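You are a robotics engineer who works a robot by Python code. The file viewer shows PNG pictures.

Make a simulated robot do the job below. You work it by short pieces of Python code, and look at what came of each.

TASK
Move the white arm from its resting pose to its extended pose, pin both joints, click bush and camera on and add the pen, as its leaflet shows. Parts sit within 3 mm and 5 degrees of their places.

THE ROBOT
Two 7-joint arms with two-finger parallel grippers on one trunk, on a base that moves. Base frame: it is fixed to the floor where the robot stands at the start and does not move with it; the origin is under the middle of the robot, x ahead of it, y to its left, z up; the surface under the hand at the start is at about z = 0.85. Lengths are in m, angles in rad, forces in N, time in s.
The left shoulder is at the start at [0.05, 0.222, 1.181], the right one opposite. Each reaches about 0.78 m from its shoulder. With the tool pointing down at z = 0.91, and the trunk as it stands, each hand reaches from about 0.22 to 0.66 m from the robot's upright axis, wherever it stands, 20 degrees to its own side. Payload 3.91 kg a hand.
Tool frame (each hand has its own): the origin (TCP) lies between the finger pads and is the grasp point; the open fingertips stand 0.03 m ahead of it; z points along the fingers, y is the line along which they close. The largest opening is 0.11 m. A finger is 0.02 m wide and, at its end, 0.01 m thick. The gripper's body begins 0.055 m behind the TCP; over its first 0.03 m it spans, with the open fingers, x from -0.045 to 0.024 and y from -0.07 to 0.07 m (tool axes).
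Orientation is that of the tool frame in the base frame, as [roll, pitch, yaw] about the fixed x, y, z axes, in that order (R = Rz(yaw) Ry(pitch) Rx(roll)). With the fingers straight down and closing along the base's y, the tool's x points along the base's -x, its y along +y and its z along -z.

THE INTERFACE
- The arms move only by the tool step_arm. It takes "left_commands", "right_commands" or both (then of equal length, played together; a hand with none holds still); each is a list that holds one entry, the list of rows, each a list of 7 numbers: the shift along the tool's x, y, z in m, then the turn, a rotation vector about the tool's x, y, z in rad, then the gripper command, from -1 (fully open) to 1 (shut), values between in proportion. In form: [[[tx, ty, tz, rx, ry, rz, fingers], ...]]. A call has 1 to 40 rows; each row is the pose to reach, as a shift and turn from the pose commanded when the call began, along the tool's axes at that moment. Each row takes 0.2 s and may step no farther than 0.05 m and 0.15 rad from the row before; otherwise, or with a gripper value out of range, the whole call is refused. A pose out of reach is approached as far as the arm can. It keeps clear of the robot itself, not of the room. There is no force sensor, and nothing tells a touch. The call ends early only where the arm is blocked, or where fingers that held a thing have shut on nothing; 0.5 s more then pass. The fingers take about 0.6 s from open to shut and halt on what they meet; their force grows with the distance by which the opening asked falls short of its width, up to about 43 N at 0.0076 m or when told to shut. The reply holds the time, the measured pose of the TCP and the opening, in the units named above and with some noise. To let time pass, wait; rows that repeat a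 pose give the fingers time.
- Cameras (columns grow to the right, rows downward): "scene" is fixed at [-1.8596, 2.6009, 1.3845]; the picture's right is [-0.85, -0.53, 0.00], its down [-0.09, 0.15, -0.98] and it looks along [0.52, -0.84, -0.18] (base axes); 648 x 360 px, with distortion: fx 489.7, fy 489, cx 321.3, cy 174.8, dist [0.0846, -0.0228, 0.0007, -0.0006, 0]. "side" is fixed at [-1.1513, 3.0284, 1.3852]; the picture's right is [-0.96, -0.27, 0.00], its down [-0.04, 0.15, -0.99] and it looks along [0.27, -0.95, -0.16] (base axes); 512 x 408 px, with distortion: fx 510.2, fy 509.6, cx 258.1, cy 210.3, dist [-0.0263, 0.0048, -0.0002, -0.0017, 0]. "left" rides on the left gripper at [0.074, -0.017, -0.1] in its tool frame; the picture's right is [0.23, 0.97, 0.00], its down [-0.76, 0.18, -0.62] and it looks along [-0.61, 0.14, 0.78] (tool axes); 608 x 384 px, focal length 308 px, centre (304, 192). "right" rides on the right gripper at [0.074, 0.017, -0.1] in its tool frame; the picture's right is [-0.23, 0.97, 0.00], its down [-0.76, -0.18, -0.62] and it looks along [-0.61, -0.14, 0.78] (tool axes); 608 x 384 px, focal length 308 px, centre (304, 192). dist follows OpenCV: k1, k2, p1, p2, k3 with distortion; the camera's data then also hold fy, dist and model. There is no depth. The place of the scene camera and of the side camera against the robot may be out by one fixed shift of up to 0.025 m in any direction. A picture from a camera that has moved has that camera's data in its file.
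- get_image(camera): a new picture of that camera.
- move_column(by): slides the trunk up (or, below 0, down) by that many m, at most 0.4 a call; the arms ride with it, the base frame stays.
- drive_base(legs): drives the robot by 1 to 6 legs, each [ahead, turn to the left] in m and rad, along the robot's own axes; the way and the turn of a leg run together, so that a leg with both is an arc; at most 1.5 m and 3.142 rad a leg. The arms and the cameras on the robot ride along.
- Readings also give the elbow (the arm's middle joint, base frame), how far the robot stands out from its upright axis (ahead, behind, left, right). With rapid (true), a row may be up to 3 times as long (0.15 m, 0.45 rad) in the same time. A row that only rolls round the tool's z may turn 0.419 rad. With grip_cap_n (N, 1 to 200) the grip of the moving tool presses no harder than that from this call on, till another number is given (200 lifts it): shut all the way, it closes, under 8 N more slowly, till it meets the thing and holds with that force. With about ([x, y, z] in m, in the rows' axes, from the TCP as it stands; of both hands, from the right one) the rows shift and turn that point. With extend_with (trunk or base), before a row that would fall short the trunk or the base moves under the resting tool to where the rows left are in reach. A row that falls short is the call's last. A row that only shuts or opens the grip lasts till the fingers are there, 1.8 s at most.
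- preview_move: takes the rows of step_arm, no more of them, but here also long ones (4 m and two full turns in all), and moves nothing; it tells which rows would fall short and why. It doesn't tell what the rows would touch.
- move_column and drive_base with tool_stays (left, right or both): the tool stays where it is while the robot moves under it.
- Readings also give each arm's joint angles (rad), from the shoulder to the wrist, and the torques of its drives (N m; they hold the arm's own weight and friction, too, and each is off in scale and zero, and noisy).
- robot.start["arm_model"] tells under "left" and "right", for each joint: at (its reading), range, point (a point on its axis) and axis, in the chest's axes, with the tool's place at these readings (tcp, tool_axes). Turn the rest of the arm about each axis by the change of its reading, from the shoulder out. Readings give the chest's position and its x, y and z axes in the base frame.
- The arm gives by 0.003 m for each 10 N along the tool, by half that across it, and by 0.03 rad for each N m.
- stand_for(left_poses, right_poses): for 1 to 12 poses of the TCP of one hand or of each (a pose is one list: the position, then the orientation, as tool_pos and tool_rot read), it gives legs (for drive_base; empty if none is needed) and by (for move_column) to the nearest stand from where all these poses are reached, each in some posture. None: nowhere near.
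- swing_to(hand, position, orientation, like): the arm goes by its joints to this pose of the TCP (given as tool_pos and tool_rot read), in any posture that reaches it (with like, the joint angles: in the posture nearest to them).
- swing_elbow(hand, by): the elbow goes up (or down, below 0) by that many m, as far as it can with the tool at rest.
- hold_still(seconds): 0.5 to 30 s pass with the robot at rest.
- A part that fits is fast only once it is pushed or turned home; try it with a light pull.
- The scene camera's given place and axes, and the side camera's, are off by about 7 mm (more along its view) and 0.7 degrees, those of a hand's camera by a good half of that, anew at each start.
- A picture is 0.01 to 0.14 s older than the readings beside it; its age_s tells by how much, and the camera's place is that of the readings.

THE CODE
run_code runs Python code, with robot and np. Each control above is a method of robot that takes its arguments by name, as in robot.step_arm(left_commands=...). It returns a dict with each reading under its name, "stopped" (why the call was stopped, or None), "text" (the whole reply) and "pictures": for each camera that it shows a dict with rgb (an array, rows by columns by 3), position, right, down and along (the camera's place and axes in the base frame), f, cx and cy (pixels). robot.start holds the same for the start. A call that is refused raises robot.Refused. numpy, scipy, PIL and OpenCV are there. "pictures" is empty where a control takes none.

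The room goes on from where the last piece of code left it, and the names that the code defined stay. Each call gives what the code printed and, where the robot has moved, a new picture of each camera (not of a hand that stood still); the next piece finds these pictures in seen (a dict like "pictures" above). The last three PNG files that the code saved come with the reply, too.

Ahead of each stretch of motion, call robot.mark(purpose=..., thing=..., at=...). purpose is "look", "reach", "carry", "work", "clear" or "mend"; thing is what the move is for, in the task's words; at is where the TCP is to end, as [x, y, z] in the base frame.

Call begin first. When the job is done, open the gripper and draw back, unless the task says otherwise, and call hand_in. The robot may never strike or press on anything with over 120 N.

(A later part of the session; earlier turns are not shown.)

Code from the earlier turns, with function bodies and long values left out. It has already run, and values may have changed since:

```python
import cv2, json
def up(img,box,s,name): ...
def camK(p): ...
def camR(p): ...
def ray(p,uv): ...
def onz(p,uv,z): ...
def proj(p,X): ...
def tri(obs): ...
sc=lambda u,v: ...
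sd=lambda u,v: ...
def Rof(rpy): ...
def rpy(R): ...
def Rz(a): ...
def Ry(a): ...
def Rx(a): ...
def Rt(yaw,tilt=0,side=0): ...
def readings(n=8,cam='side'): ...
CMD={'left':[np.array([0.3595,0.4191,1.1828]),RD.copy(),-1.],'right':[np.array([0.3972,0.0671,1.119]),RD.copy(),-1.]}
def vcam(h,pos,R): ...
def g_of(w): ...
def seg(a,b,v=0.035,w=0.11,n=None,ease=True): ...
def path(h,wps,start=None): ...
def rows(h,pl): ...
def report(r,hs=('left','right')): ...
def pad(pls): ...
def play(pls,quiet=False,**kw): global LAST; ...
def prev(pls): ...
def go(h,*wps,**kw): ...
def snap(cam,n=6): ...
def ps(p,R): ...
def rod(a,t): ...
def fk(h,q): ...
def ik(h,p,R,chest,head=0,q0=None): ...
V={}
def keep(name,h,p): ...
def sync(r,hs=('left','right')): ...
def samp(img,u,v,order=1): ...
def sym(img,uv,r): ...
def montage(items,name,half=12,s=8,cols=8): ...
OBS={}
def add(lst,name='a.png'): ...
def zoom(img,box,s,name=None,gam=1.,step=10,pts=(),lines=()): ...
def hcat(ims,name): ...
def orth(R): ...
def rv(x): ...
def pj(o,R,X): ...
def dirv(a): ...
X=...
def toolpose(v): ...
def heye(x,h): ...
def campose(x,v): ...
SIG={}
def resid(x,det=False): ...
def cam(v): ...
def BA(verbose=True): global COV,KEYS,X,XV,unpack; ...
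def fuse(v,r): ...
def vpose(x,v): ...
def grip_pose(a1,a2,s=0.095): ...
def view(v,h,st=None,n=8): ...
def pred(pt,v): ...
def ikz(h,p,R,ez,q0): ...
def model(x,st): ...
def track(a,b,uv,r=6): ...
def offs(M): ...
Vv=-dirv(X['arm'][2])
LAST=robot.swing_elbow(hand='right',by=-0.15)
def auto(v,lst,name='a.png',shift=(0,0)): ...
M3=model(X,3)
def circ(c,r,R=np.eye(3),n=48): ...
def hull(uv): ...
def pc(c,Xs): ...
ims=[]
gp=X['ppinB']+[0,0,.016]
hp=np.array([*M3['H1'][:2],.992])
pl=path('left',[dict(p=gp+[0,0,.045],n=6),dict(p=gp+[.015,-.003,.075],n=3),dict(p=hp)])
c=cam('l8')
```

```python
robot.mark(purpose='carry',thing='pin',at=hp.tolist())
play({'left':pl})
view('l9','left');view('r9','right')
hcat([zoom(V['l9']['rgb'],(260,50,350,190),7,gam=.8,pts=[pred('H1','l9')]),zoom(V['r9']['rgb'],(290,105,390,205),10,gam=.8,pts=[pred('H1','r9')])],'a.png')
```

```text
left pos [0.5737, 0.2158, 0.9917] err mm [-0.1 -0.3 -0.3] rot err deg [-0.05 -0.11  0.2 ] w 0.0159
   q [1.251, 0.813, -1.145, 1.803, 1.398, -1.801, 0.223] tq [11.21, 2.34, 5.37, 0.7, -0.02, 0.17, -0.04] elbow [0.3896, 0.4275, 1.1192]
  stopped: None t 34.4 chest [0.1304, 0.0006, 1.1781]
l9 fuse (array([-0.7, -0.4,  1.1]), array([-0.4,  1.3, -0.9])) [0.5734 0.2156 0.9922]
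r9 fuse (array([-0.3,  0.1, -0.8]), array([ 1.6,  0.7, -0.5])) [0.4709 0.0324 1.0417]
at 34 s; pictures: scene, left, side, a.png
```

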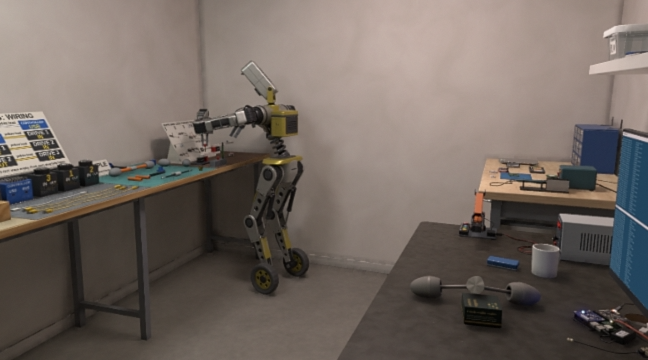

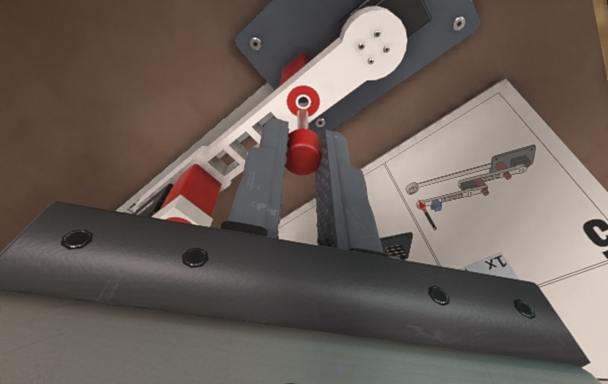

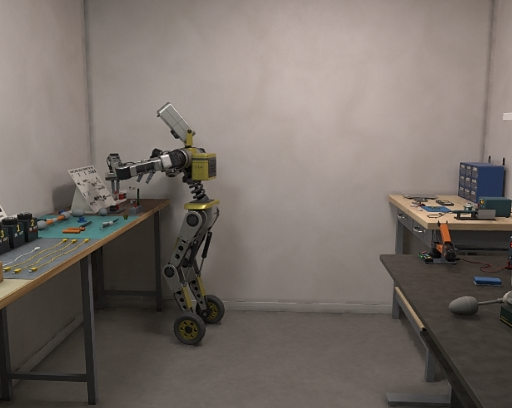

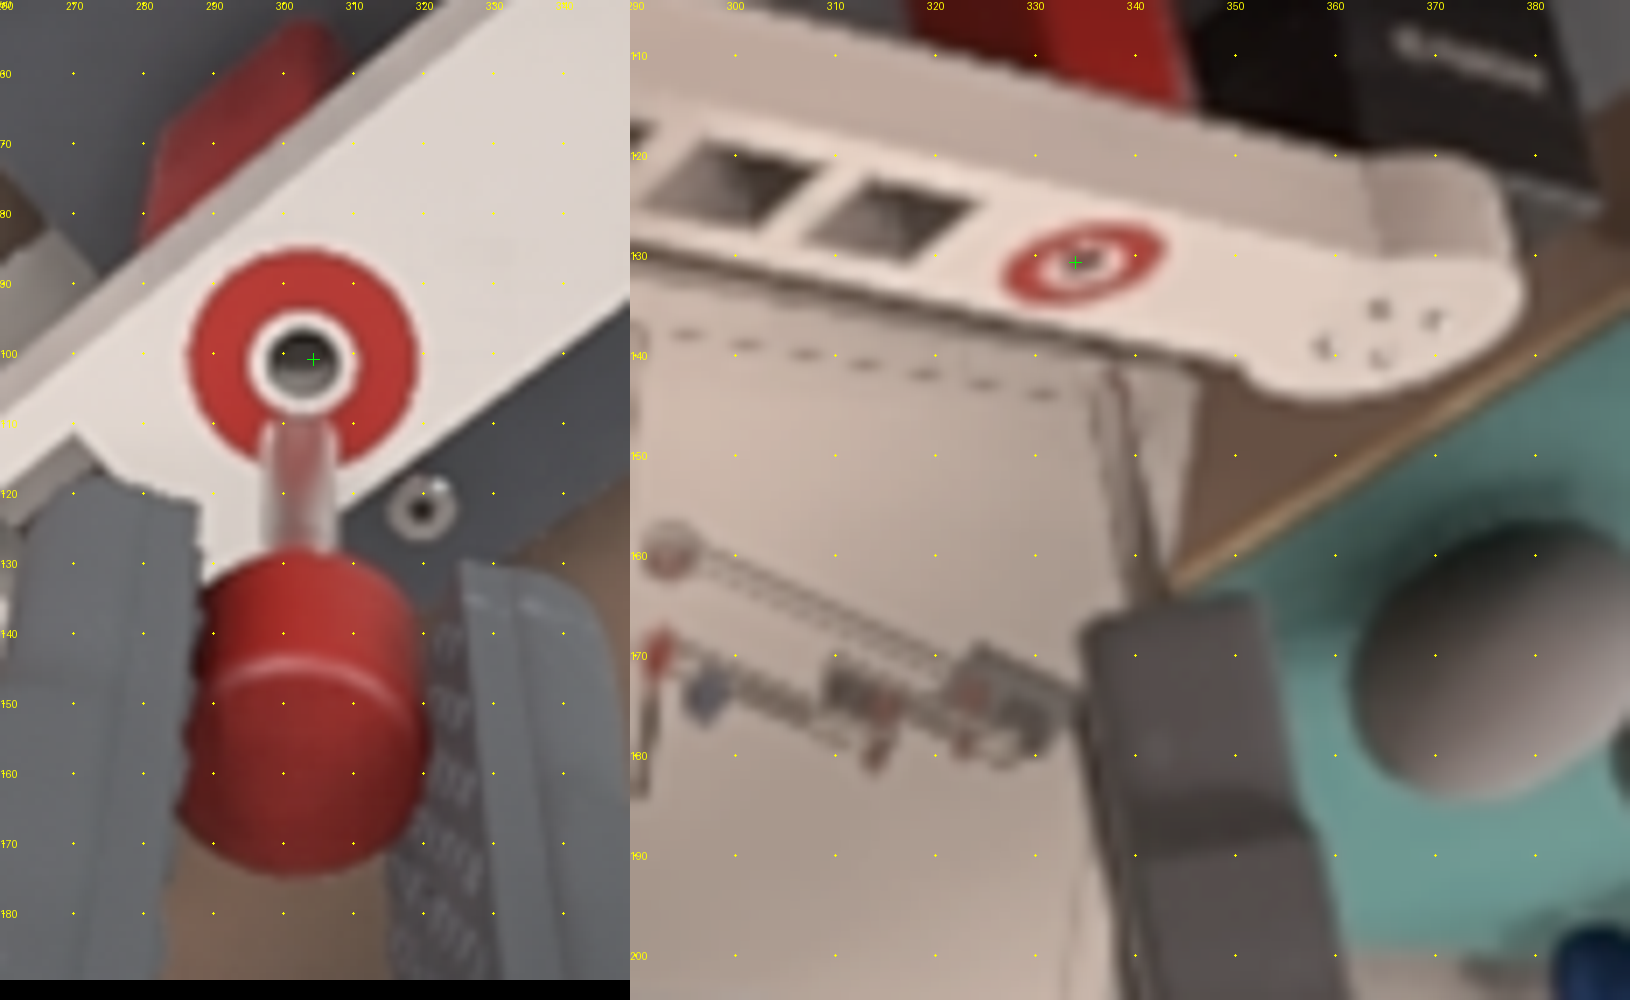

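```python
auto('l9',[('Sh',20),('H1',7),('s2',7),('s3',5),('s4',7)],shift=(-1.3,.3))
auto('r9',[('H1',8),('H2',9),('s1',3.5),('s4',3.5)],'b.png',shift=(.8,0))
d=track(V['r8']['rgb'],V['r9']['rgb'],(215,148),9);OBS[('E','r9')]=OBS[('E','r8')]+d
OBS[('Sh','r9')]=OBS[('Sh','r8')]+track(V['r8']['rgb'],V['r9']['rgb'],(366,136),10)
BA(('arm','st3','vl9','vr9','left','right'));M3=model(X,3);offs(M3)
def rel(vl,vr,hole,tipl,tipr):
    cl,cr=cam(vl),cam(vr);H,e=tri([(cl,OBS[(hole,vl)]),(cr,OBS[(hole,vr)])]);T,e2=tri([(cl,tipl),(cr,tipr)])
    t,R=vpose(X,vl);print('hole',H,e,'tip',T,e2,'\n tip-hole mm',(T-H)*1e3,'tip in tool',R.T@(T-t),'hole in tool',R.T@(H-t));return H,T
H,T=rel('l9','r9','H1',(302.5,112.5),(337.5,143))
ims=[]
for v,box,s in(('l9',(280,80,325,140),14),('r9',(320,122,360,172),17)):
    c=cam(v);n=np.cross([0,0,1],H-c['position']);n/=np.linalg.norm(n)
    ims.append(zoom(c['rgb'],box,s,lines=[pc(c,[H+k*n,H+k*n+[0,0,.052]]) for k in(-.003,.003)]+[pc(c,circ(H,.0034))]))
hcat(ims,'c.png')
```

```text
cost 89.8 dof 197
arm [ 0.563   0.2646 -1.3586  0.1993  0.1889  0.0497  0.0519  0.9095  0.9586  0.8944  0.945   0.8704] +- [0.0004 0.0003 0.0013 0.0003 0.0005 0.0002 0.0002 0.0008 0.0007 0.0008 0.0008 0.0011]
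left [-0.0015  0.0018 -0.0005  0.0034 -0.0027 -0.0106] +- [0.0004 0.0002 0.0008 0.0013 0.0011 0.0008]
right [ 0.0023 -0.     -0.0052 -0.0009 -0.0079 -0.004 ] +- [0.0004 0.0002 0.0008 0.0014 0.0012 0.0009]
st3 [ 0.0016 -0.0008] +- [0.0028 0.0073]
vl9 [-0.0001  0.0007 -0.0001  0.0005 -0.0002 -0.0002] +- [0.0003 0.0003 0.0005 0.0014 0.0014 0.0013]
vr9 [ 0.0001 -0.0006 -0.0002 -0.0003  0.0003 -0.0005] +- [0.0005 0.0005 0.0004 0.0012 0.0014 0.0013]
{'lefte': [0.4, 0.2, -0.9, -0.1], 'righte': [-0.6, 0.1, 0.7, 0.0], ('Sh', 'r4'): [0.2, -0.8]}
off mm: H1-B1 0.08 H2-B2 0.04 E 0.36 TIP 0.46
hole [0.5733 0.2161 0.9093] [array([-0. , -0.3]), array([-0.1,  0.1])] tip [0.5732 0.2161 0.9258] [array([-0. , -0.4]), array([-0.2,  0.1])] 
 tip-hole mm [-0.0715 -0.0256 16.4826] tip in tool [-0.     -0.0002  0.0664] hole in tool [-0.     -0.0001  0.0828]
at 34 s; pictures: a.png, b.png, c.png
```

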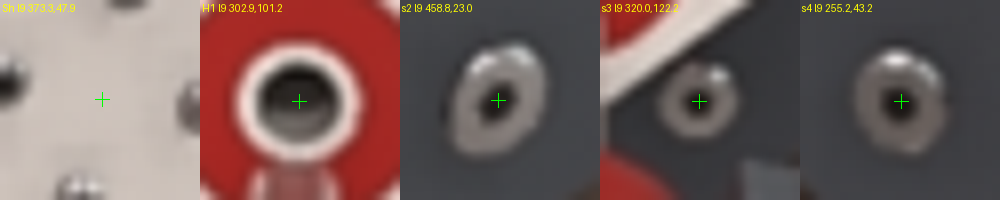

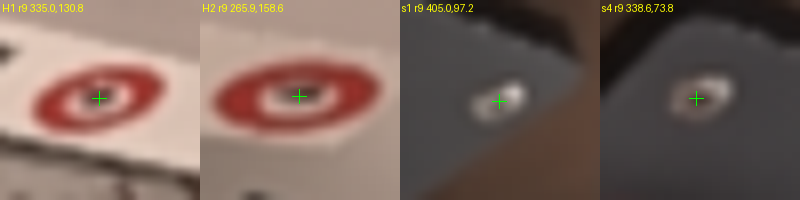

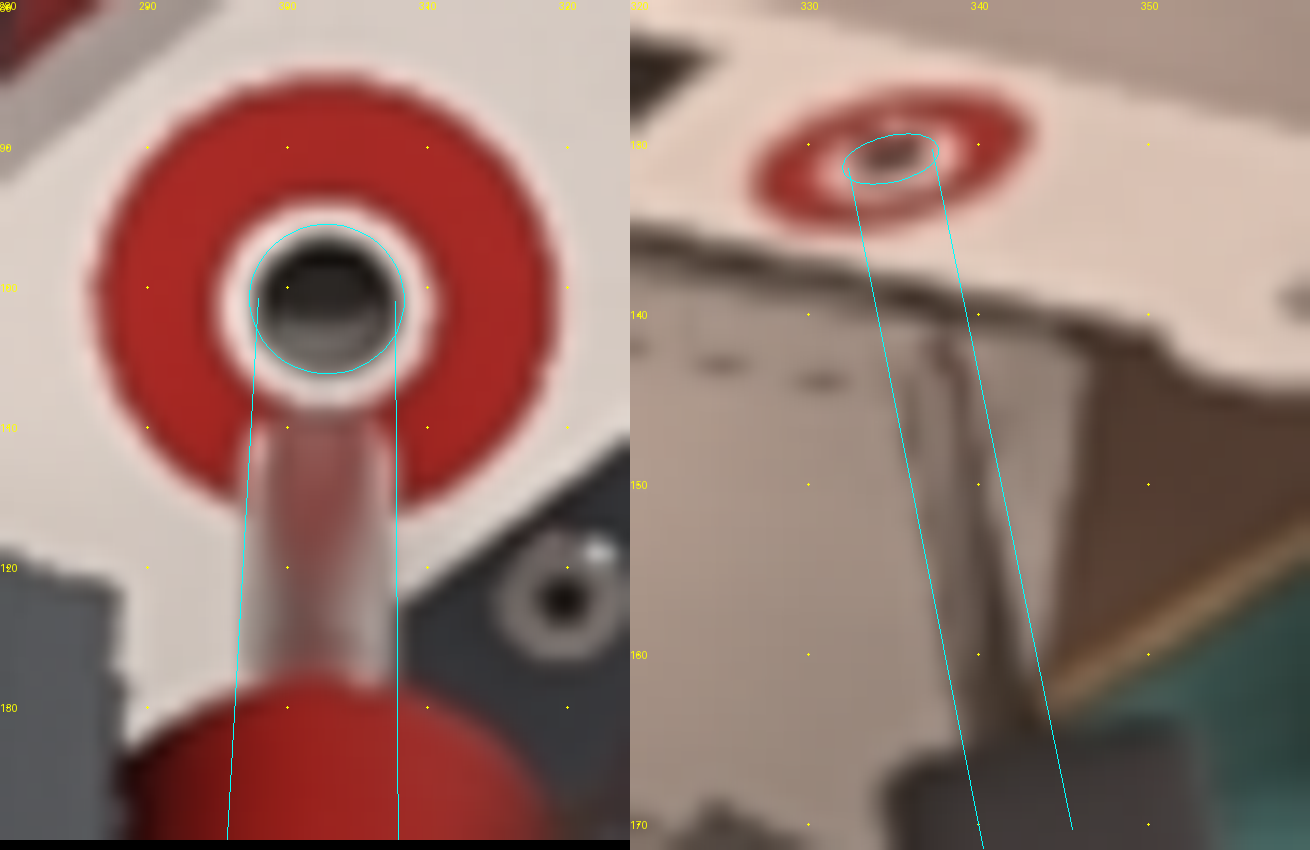

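```python
p=CMD['left'][0]-[0,0,.021]
robot.mark(purpose='work',thing='pin into shoulder joint',at=[*p[:2].tolist(),0.9445])
go('left',dict(p=p,n=6))
view('l10','left');view('r10','right')
print('head shift',track(V['l9']['rgb'],V['l10']['rgb'],(302,160),15))
hcat([zoom(V['l10']['rgb'],(260,50,350,190),7,gam=.8,pts=[pred('H1','l10')]),zoom(V['r10']['rgb'],(290,105,390,205),10,gam=.8,pts=[pred('H1','r10')])],'a.png')
```

```text
left pos [0.573, 0.2159, 0.9708] err mm [-0.8 -0.2 -0.2] rot err deg [-0.05 -0.11  0.2 ] w 0.0159
   q [1.211, 0.817, -1.161, 1.803, 1.361, -1.761, 0.218] tq [11.07, 2.51, 5.18, 0.45, 0.15, 0.13, -0.03] elbow [0.3824, 0.4258, 1.1111]
  stopped: None t 35.9 chest [0.1305, 0.0006, 1.1781]
l10 fuse (array([-0.9,  0.7,  0.7]), array([ 2.5,  1.6, -1.9])) [0.5726 0.2162 0.9711]
r10 fuse (array([-0.2,  0.1, -0.8]), array([ 1.6,  1.1, -0.5])) [0.471  0.0323 1.0415]
head shift [0.0101 0.0342]
at 36 s; pictures: scene, left, side, a.png
```

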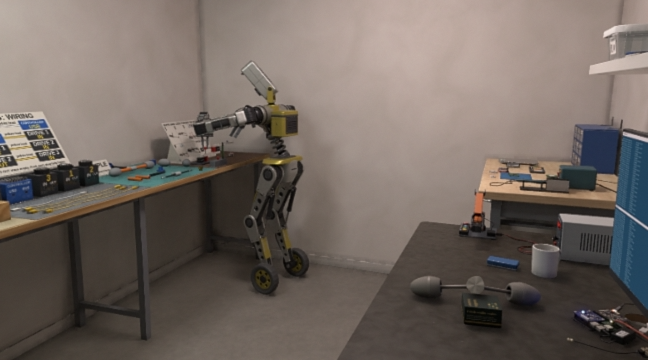

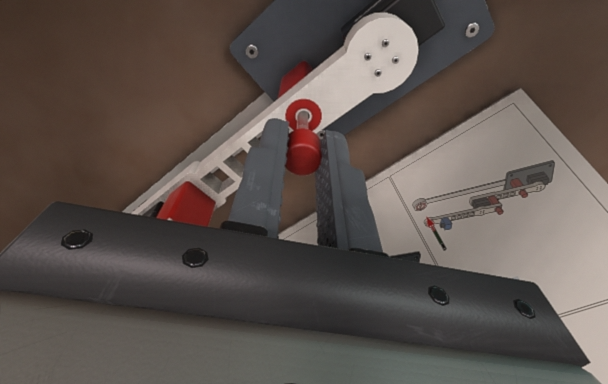

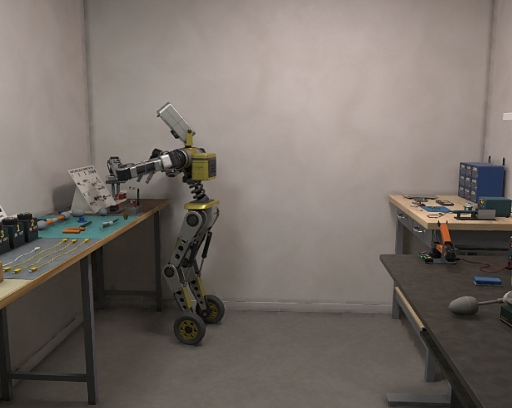

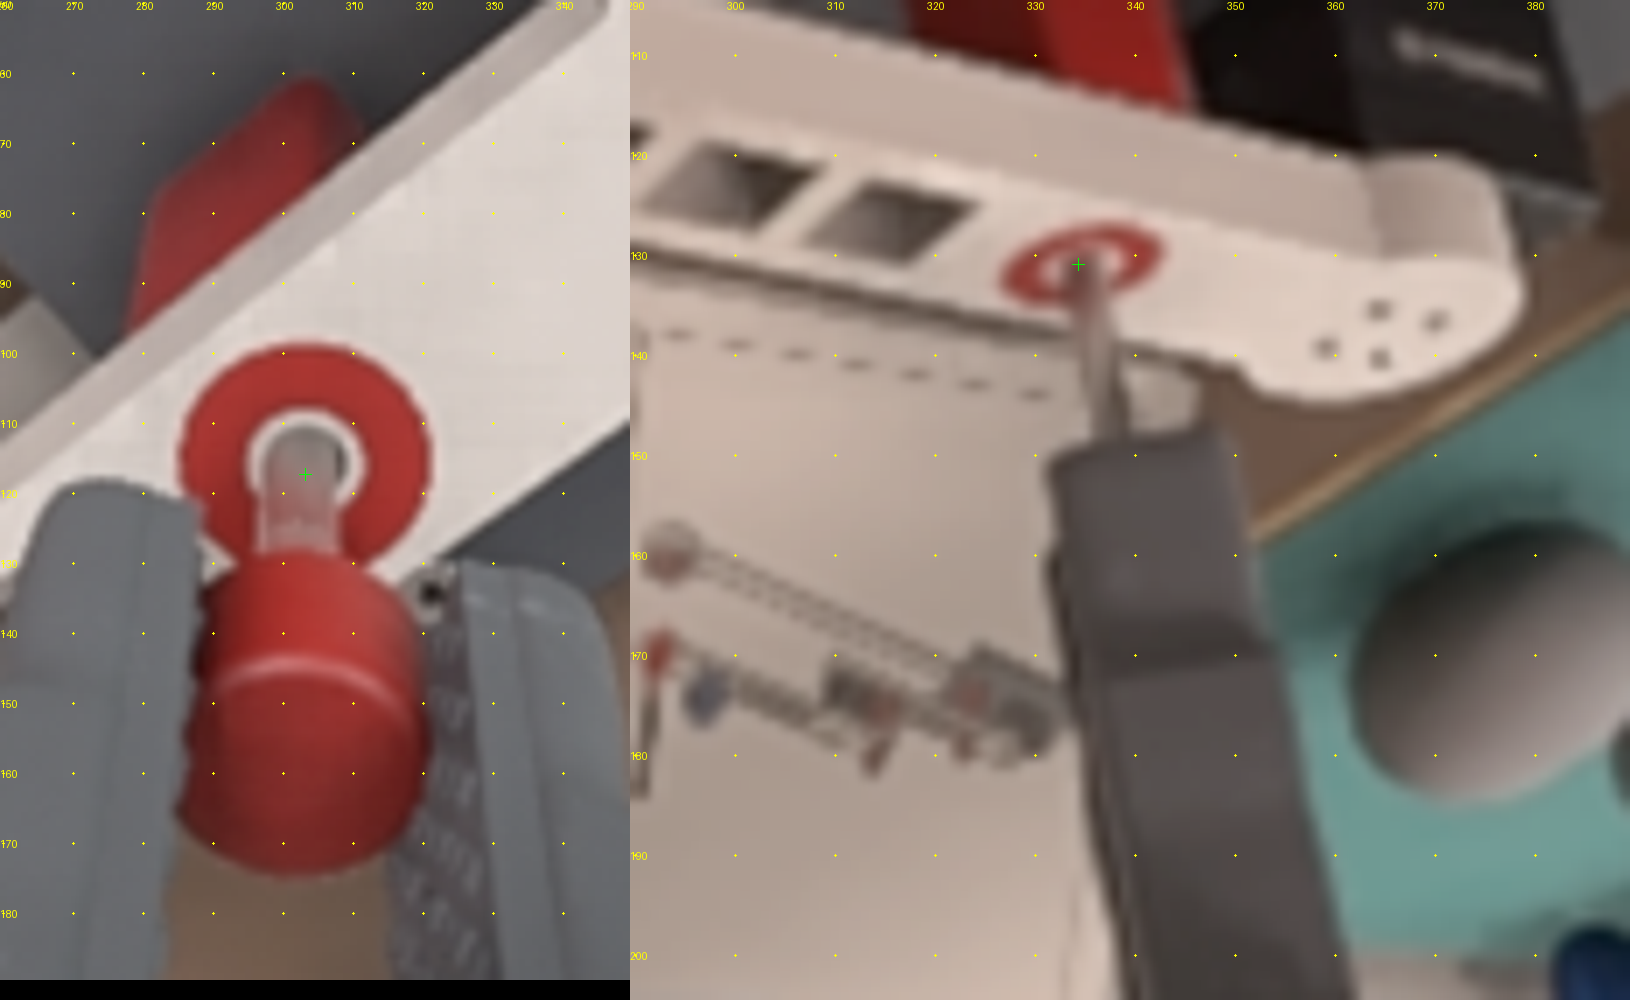

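```python
p=CMD['left'][0]+CMD['left'][1][:,1]*.0002;p[2]=.956
go('left',dict(p=p,n=5))
if LAST['left_tool_pos'][2]-p[2]<.002 and not LAST['stopped']:
    go('left',dict(p=[*p[:2],.9435],n=5))
view('l11','left');view('r11','right')
print('head shift',track(V['l9']['rgb'],V['l11']['rgb'],(302,160),15))
hcat([zoom(V['l11']['rgb'],(260,50,350,190),7,gam=.8,pts=[pred('H1','l11')]),zoom(V['r11']['rgb'],(290,105,390,205),10,gam=.8,pts=[pred('H1','r11')])],'a.png')
```

```text
left pos [0.5745, 0.2164, 0.9559] err mm [ 0.6  0.1 -0.1] rot err deg [-0.05 -0.11  0.2 ] w 0.0159
   q [1.183, 0.817, -1.171, 1.798, 1.339, -1.731, 0.211] tq [11.07, 2.46, 5.13, 1.17, 0.03, 0.07, -0.01] elbow [0.3835, 0.4294, 1.1034]
  stopped: None t 37.2 chest [0.1305, 0.0006, 1.1781]
left pos [0.5742, 0.2176, 0.9437] err mm [0.3 1.3 0.2] rot err deg [-0.05 -0.11  0.2 ] w 0.0159
   q [1.161, 0.819, -1.182, 1.792, 1.318, -1.707, 0.204] tq [11.16, 1.72, 4.63, 0.71, 0.04, -0.13, 0.03] elbow [0.3802, 0.4296, 1.098]
  stopped: None t 38.5 chest [0.1305, 0.0005, 1.1781]
l11 fuse (array([-1.7, -0.9,  0.3]), array([-0.8,  0. , -1.3])) [0.5734 0.2172 0.9438]
r11 fuse (array([-0.3,  0.1, -0.8]), array([ 1.7,  1. , -0.5])) [0.4709 0.0323 1.0416]
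head shift [0.0045 0.0545]
at 38 s; pictures: scene, left, side, a.png
```

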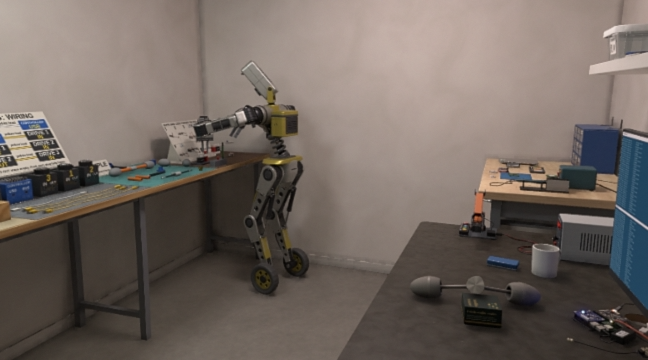

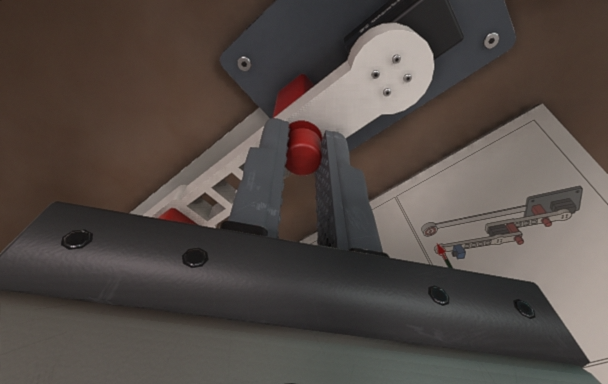

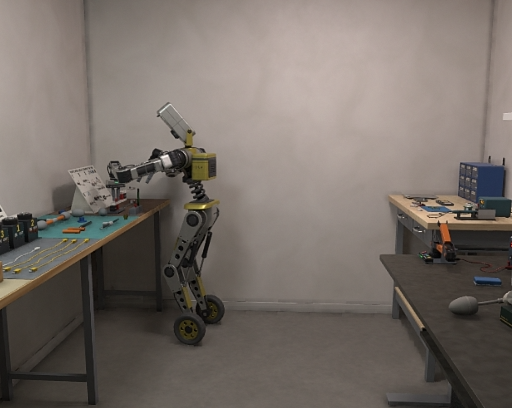

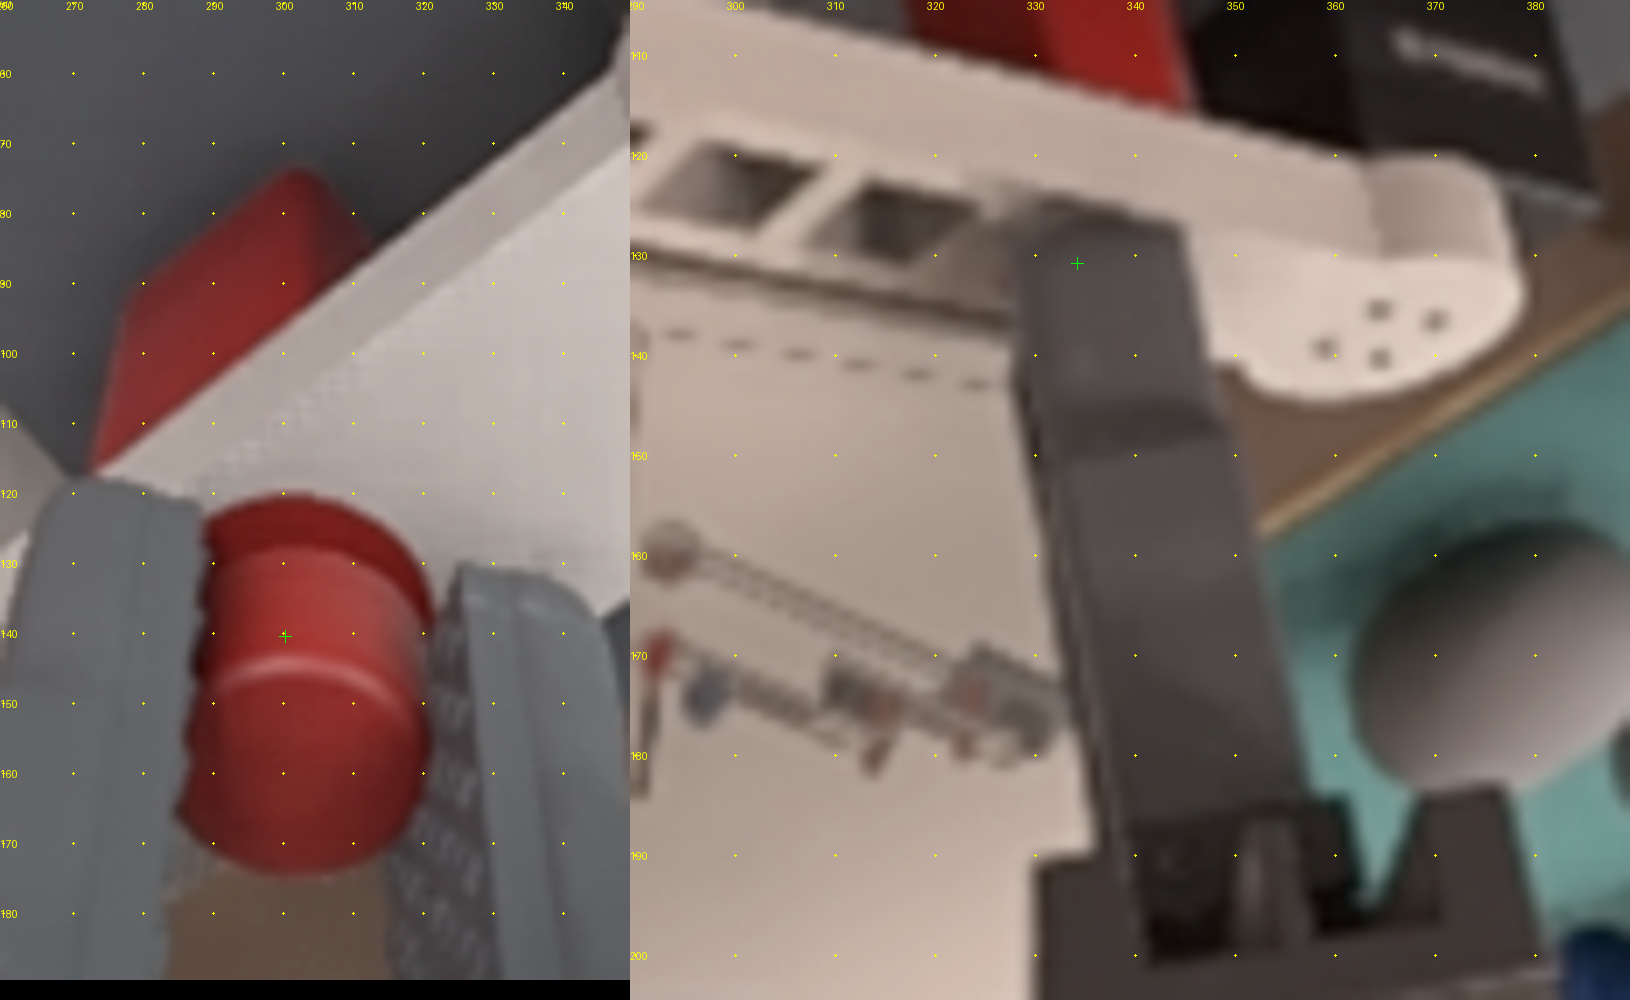

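```python
go('left',dict(p=[*p[:2],.9402],n=3))
view('l12','left');view('r12','right')
print('head shift',track(V['l9']['rgb'],V['l12']['rgb'],(302,160),15))
print('finger',track(V['r11']['rgb'],V['r12']['rgb'],(345,187),12),'ref',track(V['r11']['rgb'],V['r12']['rgb'],(366,136),10),'Sh in left',track(V['l11']['rgb'],V['l12']['rgb'],(391,75),22))
```

```text
left pos [0.5741, 0.2175, 0.9437] err mm [0.2 1.2 3.5] rot err deg [-0.03 -0.27  0.2 ] w 0.0159
   q [1.161, 0.819, -1.182, 1.792, 1.314, -1.705, 0.204] tq [7.72, 1.45, 2.73, 0.08, -0.03, 0.38, -0.07] elbow [0.3809, 0.4287, 1.0986]
  stopped: None t 39.2 chest [0.1291, 0.0003, 1.1792]
l12 fuse (array([-1.3, -1.1,  0.4]), array([-0.5,  2.1, -1.1])) [0.5735 0.2169 0.9439]
r12 fuse (array([-0.5, -0.3,  0.3]), array([ 0.2, -0.1,  1.6])) [0.4704 0.032  1.0424]
head shift [0.0049 0.065 ]
finger [-0.3497 -0.5093] ref [-0.3172 -0.0746] Sh in left [0.0351 0.0486]
at 39 s; pictures: scene, side
```

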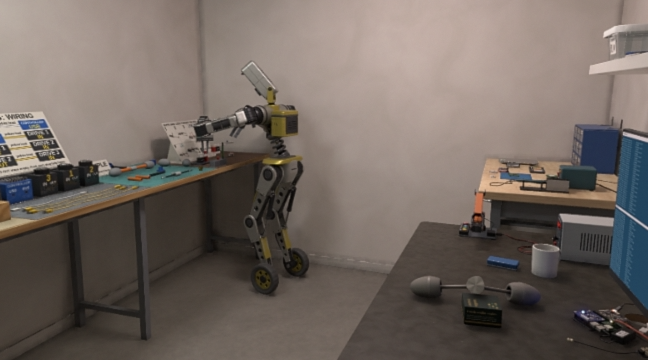

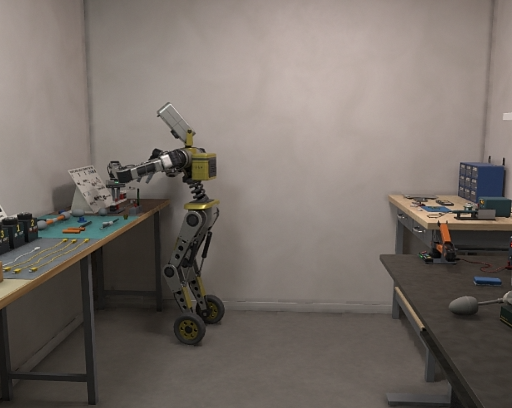

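```python
p0=CMD['left'][0].copy();pa=X['ppinA'].copy()
pl=path('left',[dict(p=[*p0[:2],.9437],g=g_of(.014),n=1),dict(g=g_of(.034),n=2),dict(p=[*p0[:2],.975],n=3),dict(p=[.44,.28,1.035],R=Rt(45),w=.135),dict(p=[*pa[:2],1.0],R=Rt(58),n=4),dict(p=[*pa[:2],.953],n=4)])
t=prev({'left':pl});print(len(pl),t)
if t.startswith('every'):
    robot.mark(purpose='reach',thing='second pin',at=[*pa[:2].tolist(),.953])
    play({'left':pl})
    view('l13','left');view('r13','right')
    c=cam('l13');c2=cam('r13')
    hcat([zoom(c['rgb'],(265,90,335,160),10,gam=.8,lines=[pc(c,circ(pa,.009))]),zoom(V['r13']['rgb'],(310,110,360,160),14,gam=.8,lines=[pc(c2,circ(M3['H1']+[0,0,.018],.009))])],'a.png')
```

```text
28 every row is in reach
left pos [0.4109, 0.2668, 0.9538] err mm [ 1.4 -0.3  0.8] rot err deg [-0.08 -0.13 -0.1 ] w 0.0342
   q [0.944, 1.337, -1.068, 2.445, 1.398, -1.604, 2.079] tq [5.36, 4.04, 3.5, 0.48, 0.04, 0.16, 0.04] elbow [0.2535, 0.5101, 1.1379]
  stopped: None t 46.0 chest [0.1298, 0.0017, 1.18]
l13 fuse (array([-2.1,  0.5,  0.6]), array([1.8, 1.7, 2.4])) [0.4099 0.2671 0.9541]
r13 fuse (array([-0. , -0.2, -0.2]), array([-0.3, -0. , -0.1])) [0.4711 0.0321 1.0418]
at 46 s; pictures: scene, left, side, a.png
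```

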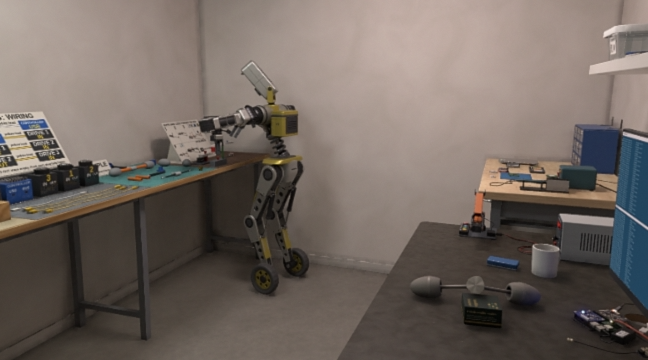

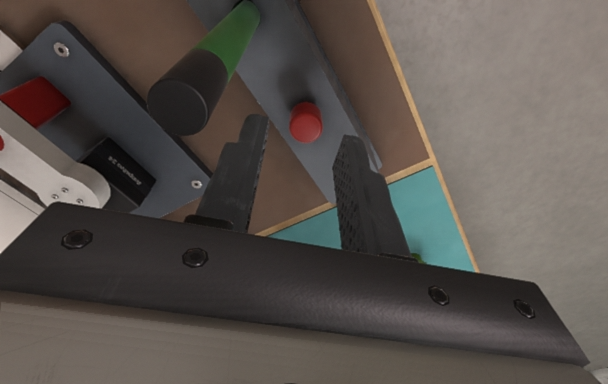

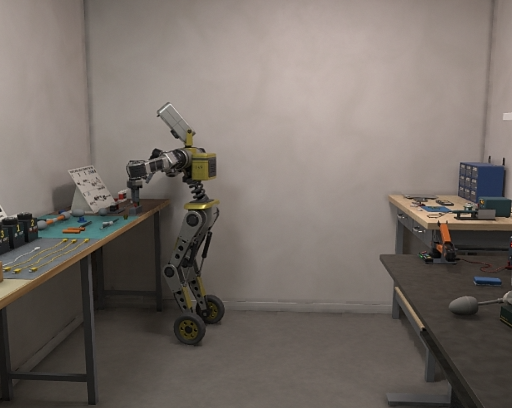

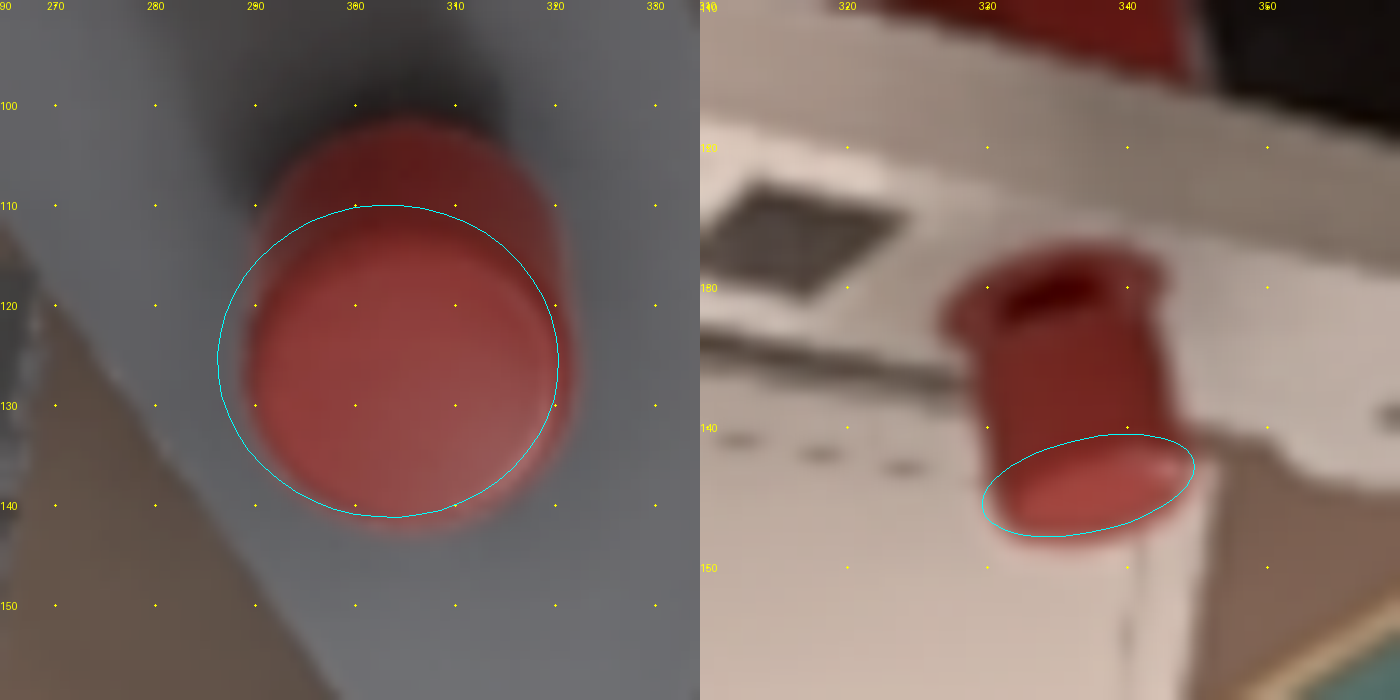

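```python
add([('pinA','l13',(305.4,127.4),0),('pen','l13',(177,108.5),0),('s1','l13',(197,184.5),5),('s4','l13',(61,49.5),7)],'b.png');SIG[('pen','l13')]=1.5
BA(('ppinA','ppen','vl13'))
t,R=vpose(X,'l13');pin=onz(cam('l13'),OBS[('pinA','l13')],X['ppinA'][2]);print(pin-t,'pen in tool',R.T@(X['ppen']-t))
gp=CMD['left'][0]+pin-t;gp[2]=.9215
robot.mark(purpose='reach',thing='second pin',at=gp.tolist())
go('left',dict(p=gp,g=g_of(.030),n=4),dict(g=g_of(.021),n=2),dict(g=1.,n=1))
M3=model(X,3);hp=np.array([*(M3['H2'][:2]+[.0005,0]),M3['H2'][2]+.080])
pl=path('left',[dict(p=gp+[0,0,.045],n=6),dict(p=gp+[.015,.008,.12],R=Rt(50),n=4),dict(p=hp,R=Rt(-40),w=.135)])
t=prev({'left':pl});print(t)
if t.startswith('every') and .014<LAST['left_width']<.018 and not LAST['stopped']:
    robot.mark(purpose='carry',thing='second pin',at=hp.tolist())
    play({'left':pl})
    STN=4;X['st4']=X['st3'].copy()
    view('l14','left');view('r14','right')
    hcat([zoom(V['l14']['rgb'],(260,50,350,190),7,gam=.8,pts=[pred('H2','l14')]),zoom(V['r14']['rgb'],(220,130,320,230),10,gam=.8,pts=[pred('H2','r14')])],'a.png')
```

```text
cost 92.9 dof 205
ppen [0.4171 0.2124 0.9966] +- [0.0003 0.0003 0.0008]
ppinA [0.4092 0.2673 0.9057] +- [0.0004 0.0003 0.0008]
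vl13 [ 0.0005 -0.0006 -0.0003 -0.      0.0001 -0.0004] +- [0.0003 0.0004 0.0004 0.0013 0.0012 0.0012]
{'lefte': [0.4, 0.3, -0.9, -0.1], ('Sh', 'r4'): [0.1, -0.9]}
[-0.0013  0.0008 -0.0482] pen in tool [ 0.0423 -0.0345 -0.0427]
left pos [0.4081, 0.2683, 0.9217] err mm [-0.1  0.4  0.2] rot err deg [-0.08 -0.13 -0.1 ] w 0.0164
   q [0.866, 1.335, -1.122, 2.426, 1.286, -1.527, 2.068] tq [5.41, 5.19, 3.49, 0.96, 0.19, 0.01, -0.03] elbow [0.2483, 0.5091, 1.1272]
  stopped: None t 47.9 chest [0.1298, 0.0017, 1.18]
every row is in reach
left pos [0.5965, 0.1207, 1.0384] err mm [ 1.7  0.1 -0.2] rot err deg [ 0.11 -0.1   0.26] w 0.0162
   q [1.524, 0.536, -1.346, 1.627, 1.539, -1.775, 0.386] tq [13.07, 0.01, 5.59, 0.0, 0.22, 0.0, -0.07] elbow [0.4438, 0.3592, 1.1699]
  stopped: None t 53.4 chest [0.1298, 0.0018, 1.1797]
l14 fuse (array([-2.1, -0. ,  0.3]), array([ 1. ,  4.6, -1. ])) [0.5954 0.1207 1.0385]
r14 fuse (array([-0.1, -0.2, -0.3]), array([-0.3, -0. , -0.1])) [0.471  0.0322 1.0418]
at 53 s; pictures: scene, left, side, b.png, a.png
```

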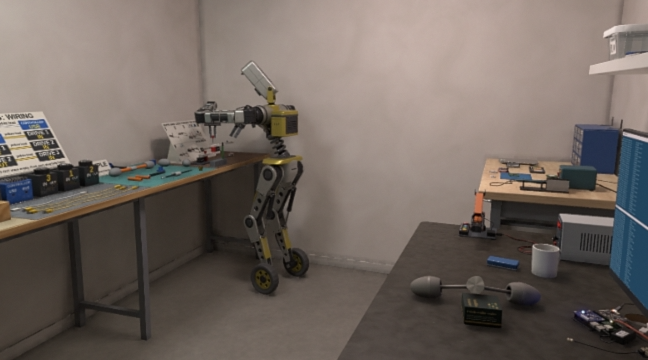

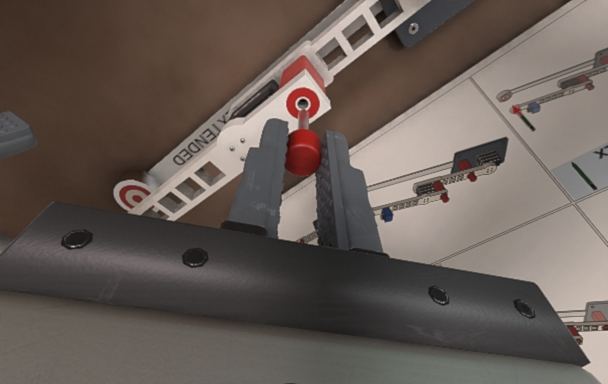

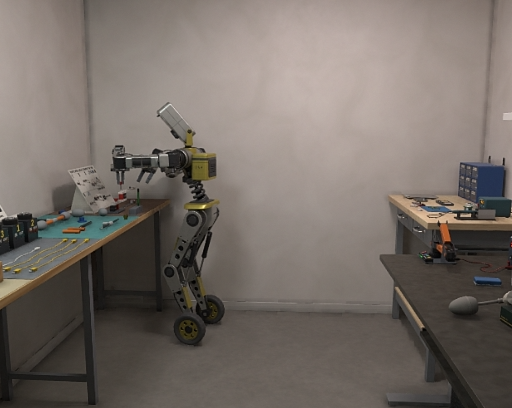

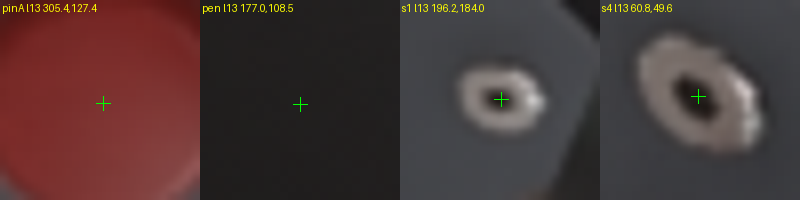

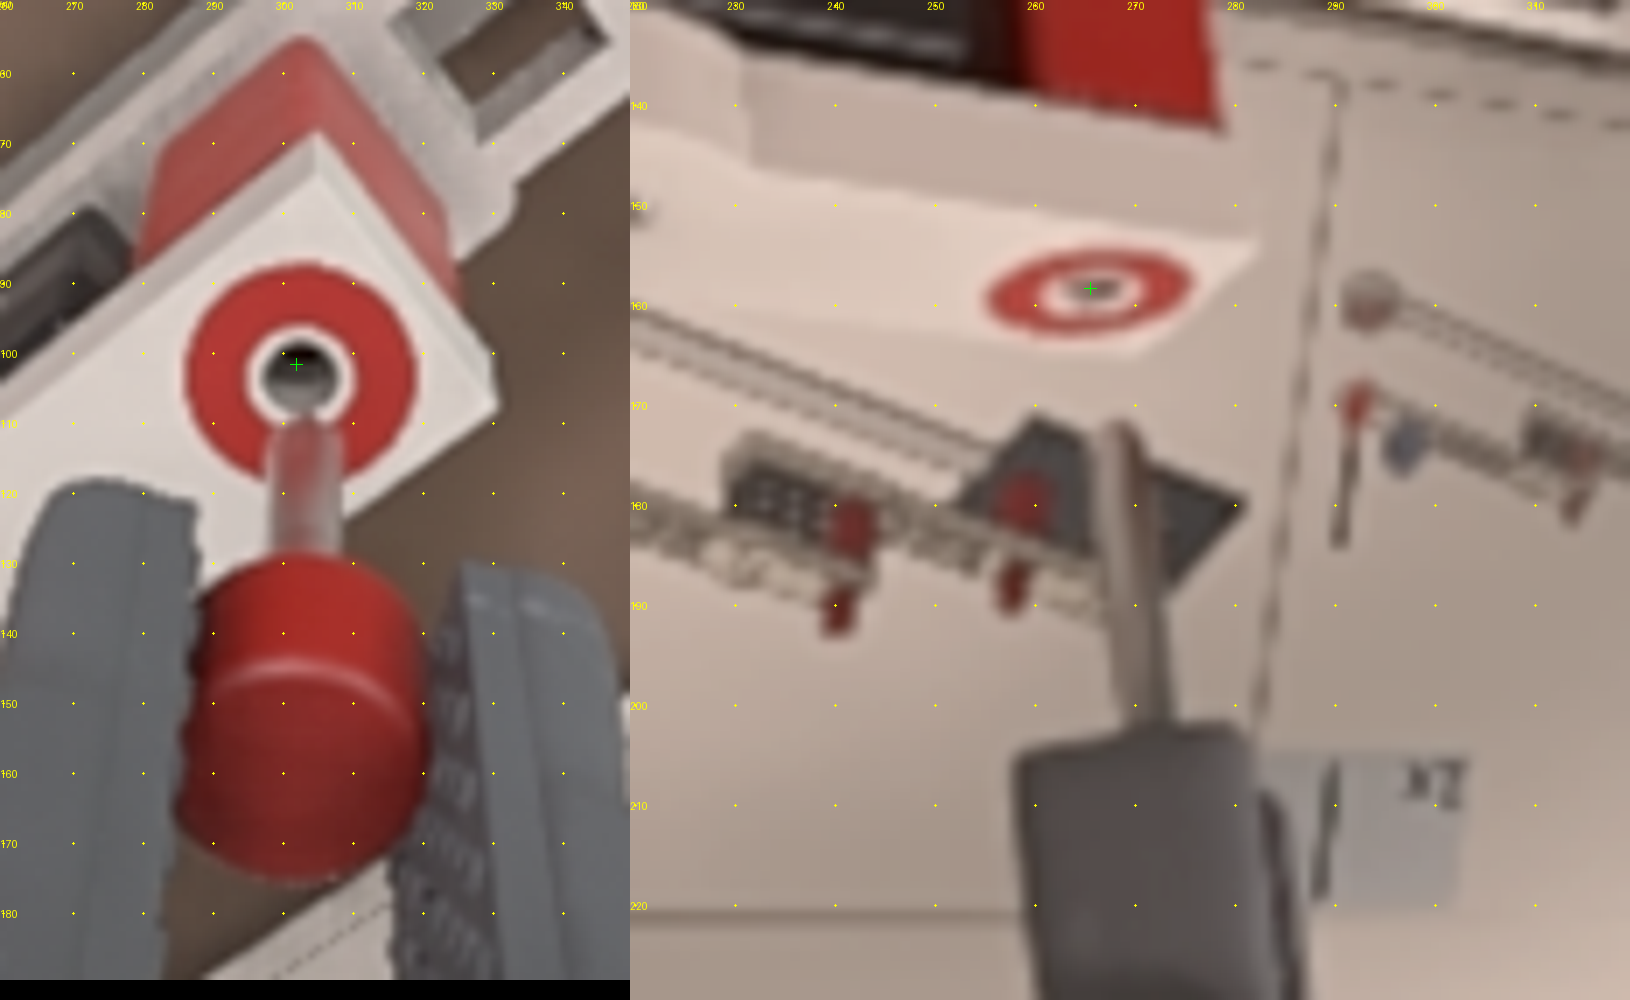

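```python
add([('H2','l14',(302.6,103.3),6.5),('s3','l14',(413,28),7),('T','l14',pred('T','l14')+[.7,1.3],4)],'b.png')
auto('r14',[('H2',9),('s1',3.5),('s4',3.5)],'c.png',shift=(.0,0.3))
OBS[('E','r14')]=OBS[('E','r8')]+track(V['r8']['rgb'],V['r14']['rgb'],(215,148),9)
OBS[('Sh','r14')]=OBS[('Sh','r8')]+track(V['r8']['rgb'],V['r14']['rgb'],(366,136),10)
zoom(V['l14']['rgb'],(105,110,265,230),9,'a.png',pts=[pred(p,'l14') for p in('T','E','fa1','fa2','fb1','fb2')]);
```

```text
at 53 s; pictures: b.png, c.png, a.png
```

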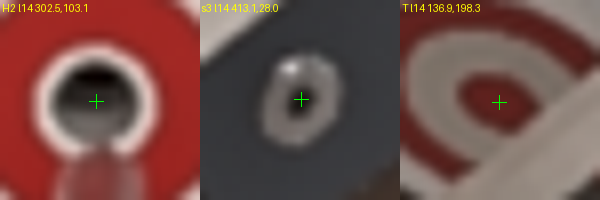

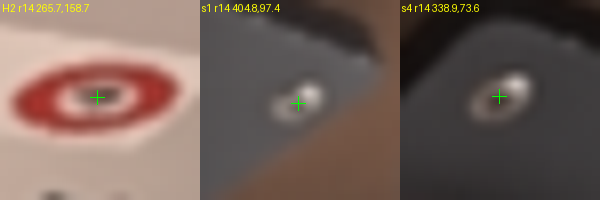

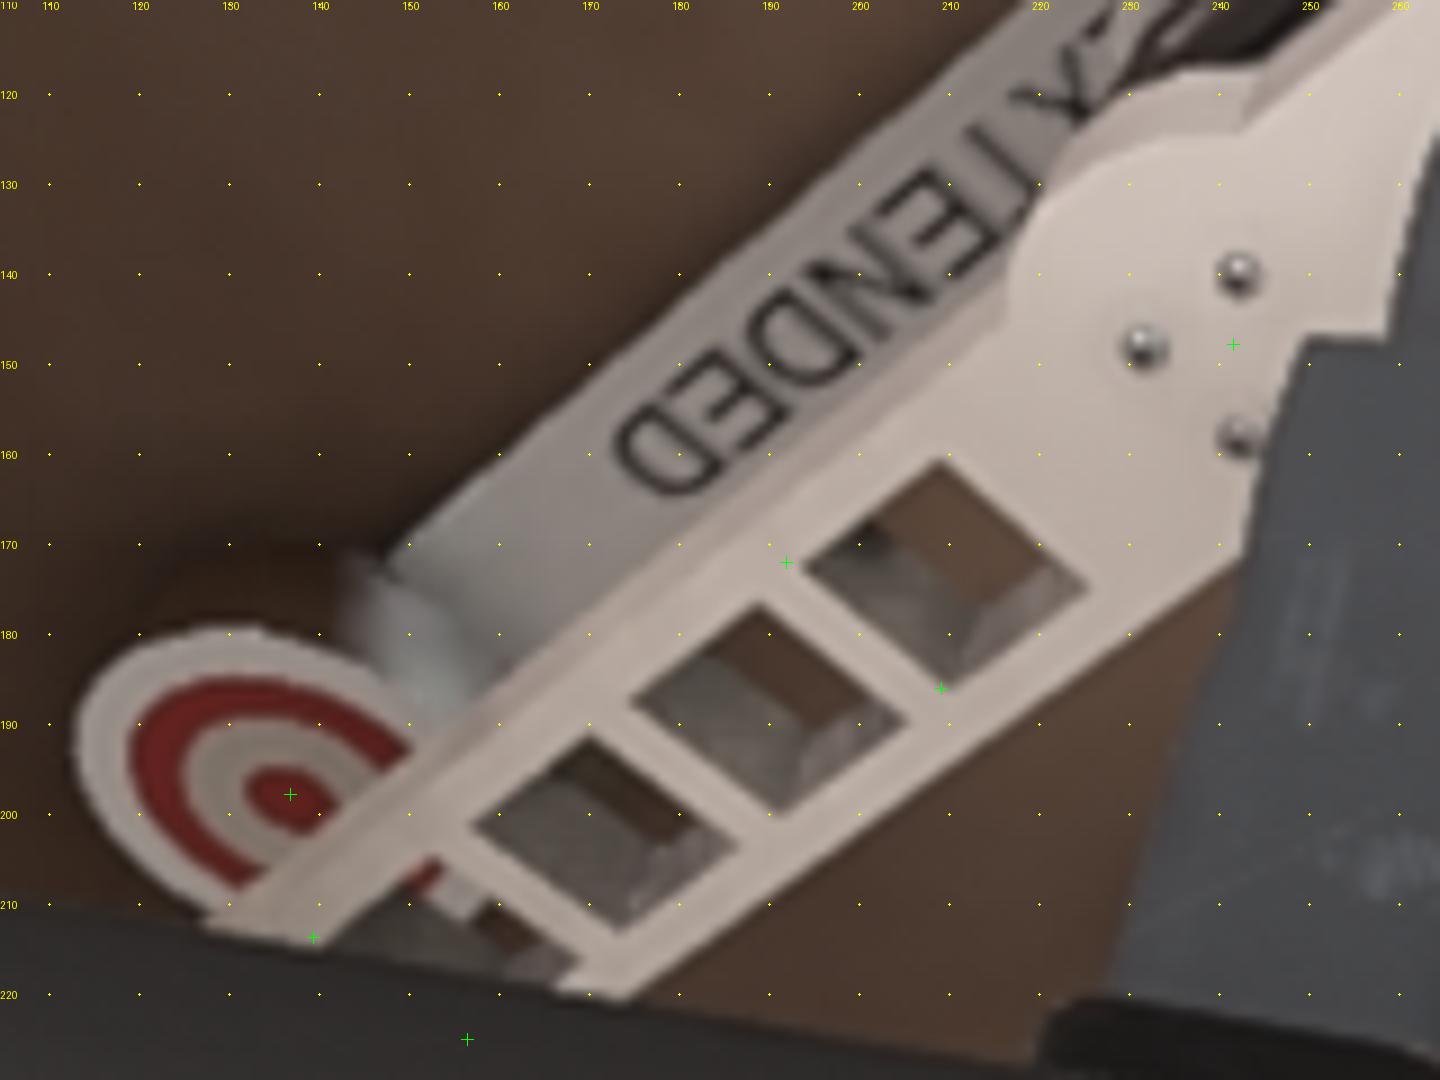

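```python
for p,uv in dict(E=(242.2,149.2),fa1=(193.2,172.5),fa2=(209.7,186.6),T=(136.9,198.4)).items(): OBS[(p,'l14')]=np.array(uv)
BA(('st4','vl14'));M4=model(X,4);offs(M4)
H,T=rel('l14','r14','H2',(303.4,112.7),(268.4,173.5))
def axisview(H,specs,r=.003,L=.052,name='c.png'):
    ims=[]
    for v,box,s in specs:
        c=cam(v);n=np.cross([0,0,1],H-c['position']);n/=np.linalg.norm(n)
        ims.append(zoom(c['rgb'],box,s,lines=[pc(c,[H+k*n,H+k*n+[0,0,L]]) for k in(-r,r)]+[pc(c,circ(H,r))]))
    hcat(ims,name)
axisview(H,(('l14',(280,80,325,140),14),('r14',(248,152,288,208),15)))
```

```text
cost 101.9 dof 225
st4 [ 0.004  -0.0055] +- [0.0014 0.0031]
vl14 [-0.0006  0.0002  0.0003  0.0004  0.0003  0.0002] +- [0.0004 0.0003 0.0004 0.0013 0.0014 0.0011]
{'lefte': [0.4, 0.3, -0.9, -0.1], ('Sh', 'r4'): [0.2, -0.8]}
off mm: H1-B1 0.2 H2-B2 0.29 E 0.87 TIP 0.5
hole [0.5948 0.1208 0.9584] [array([ 0. , -0.1]), array([-0.1,  0. ])] tip [0.5945 0.1217 0.9739] [array([ 0. , -0.2]), array([-0.1,  0.1])] 
 tip-hole mm [-0.3536  0.8903 15.5541] tip in tool [0.0007 0.0002 0.0649] hole in tool [-0.0002 -0.0002  0.0805]
at 53 s; pictures: c.png
```

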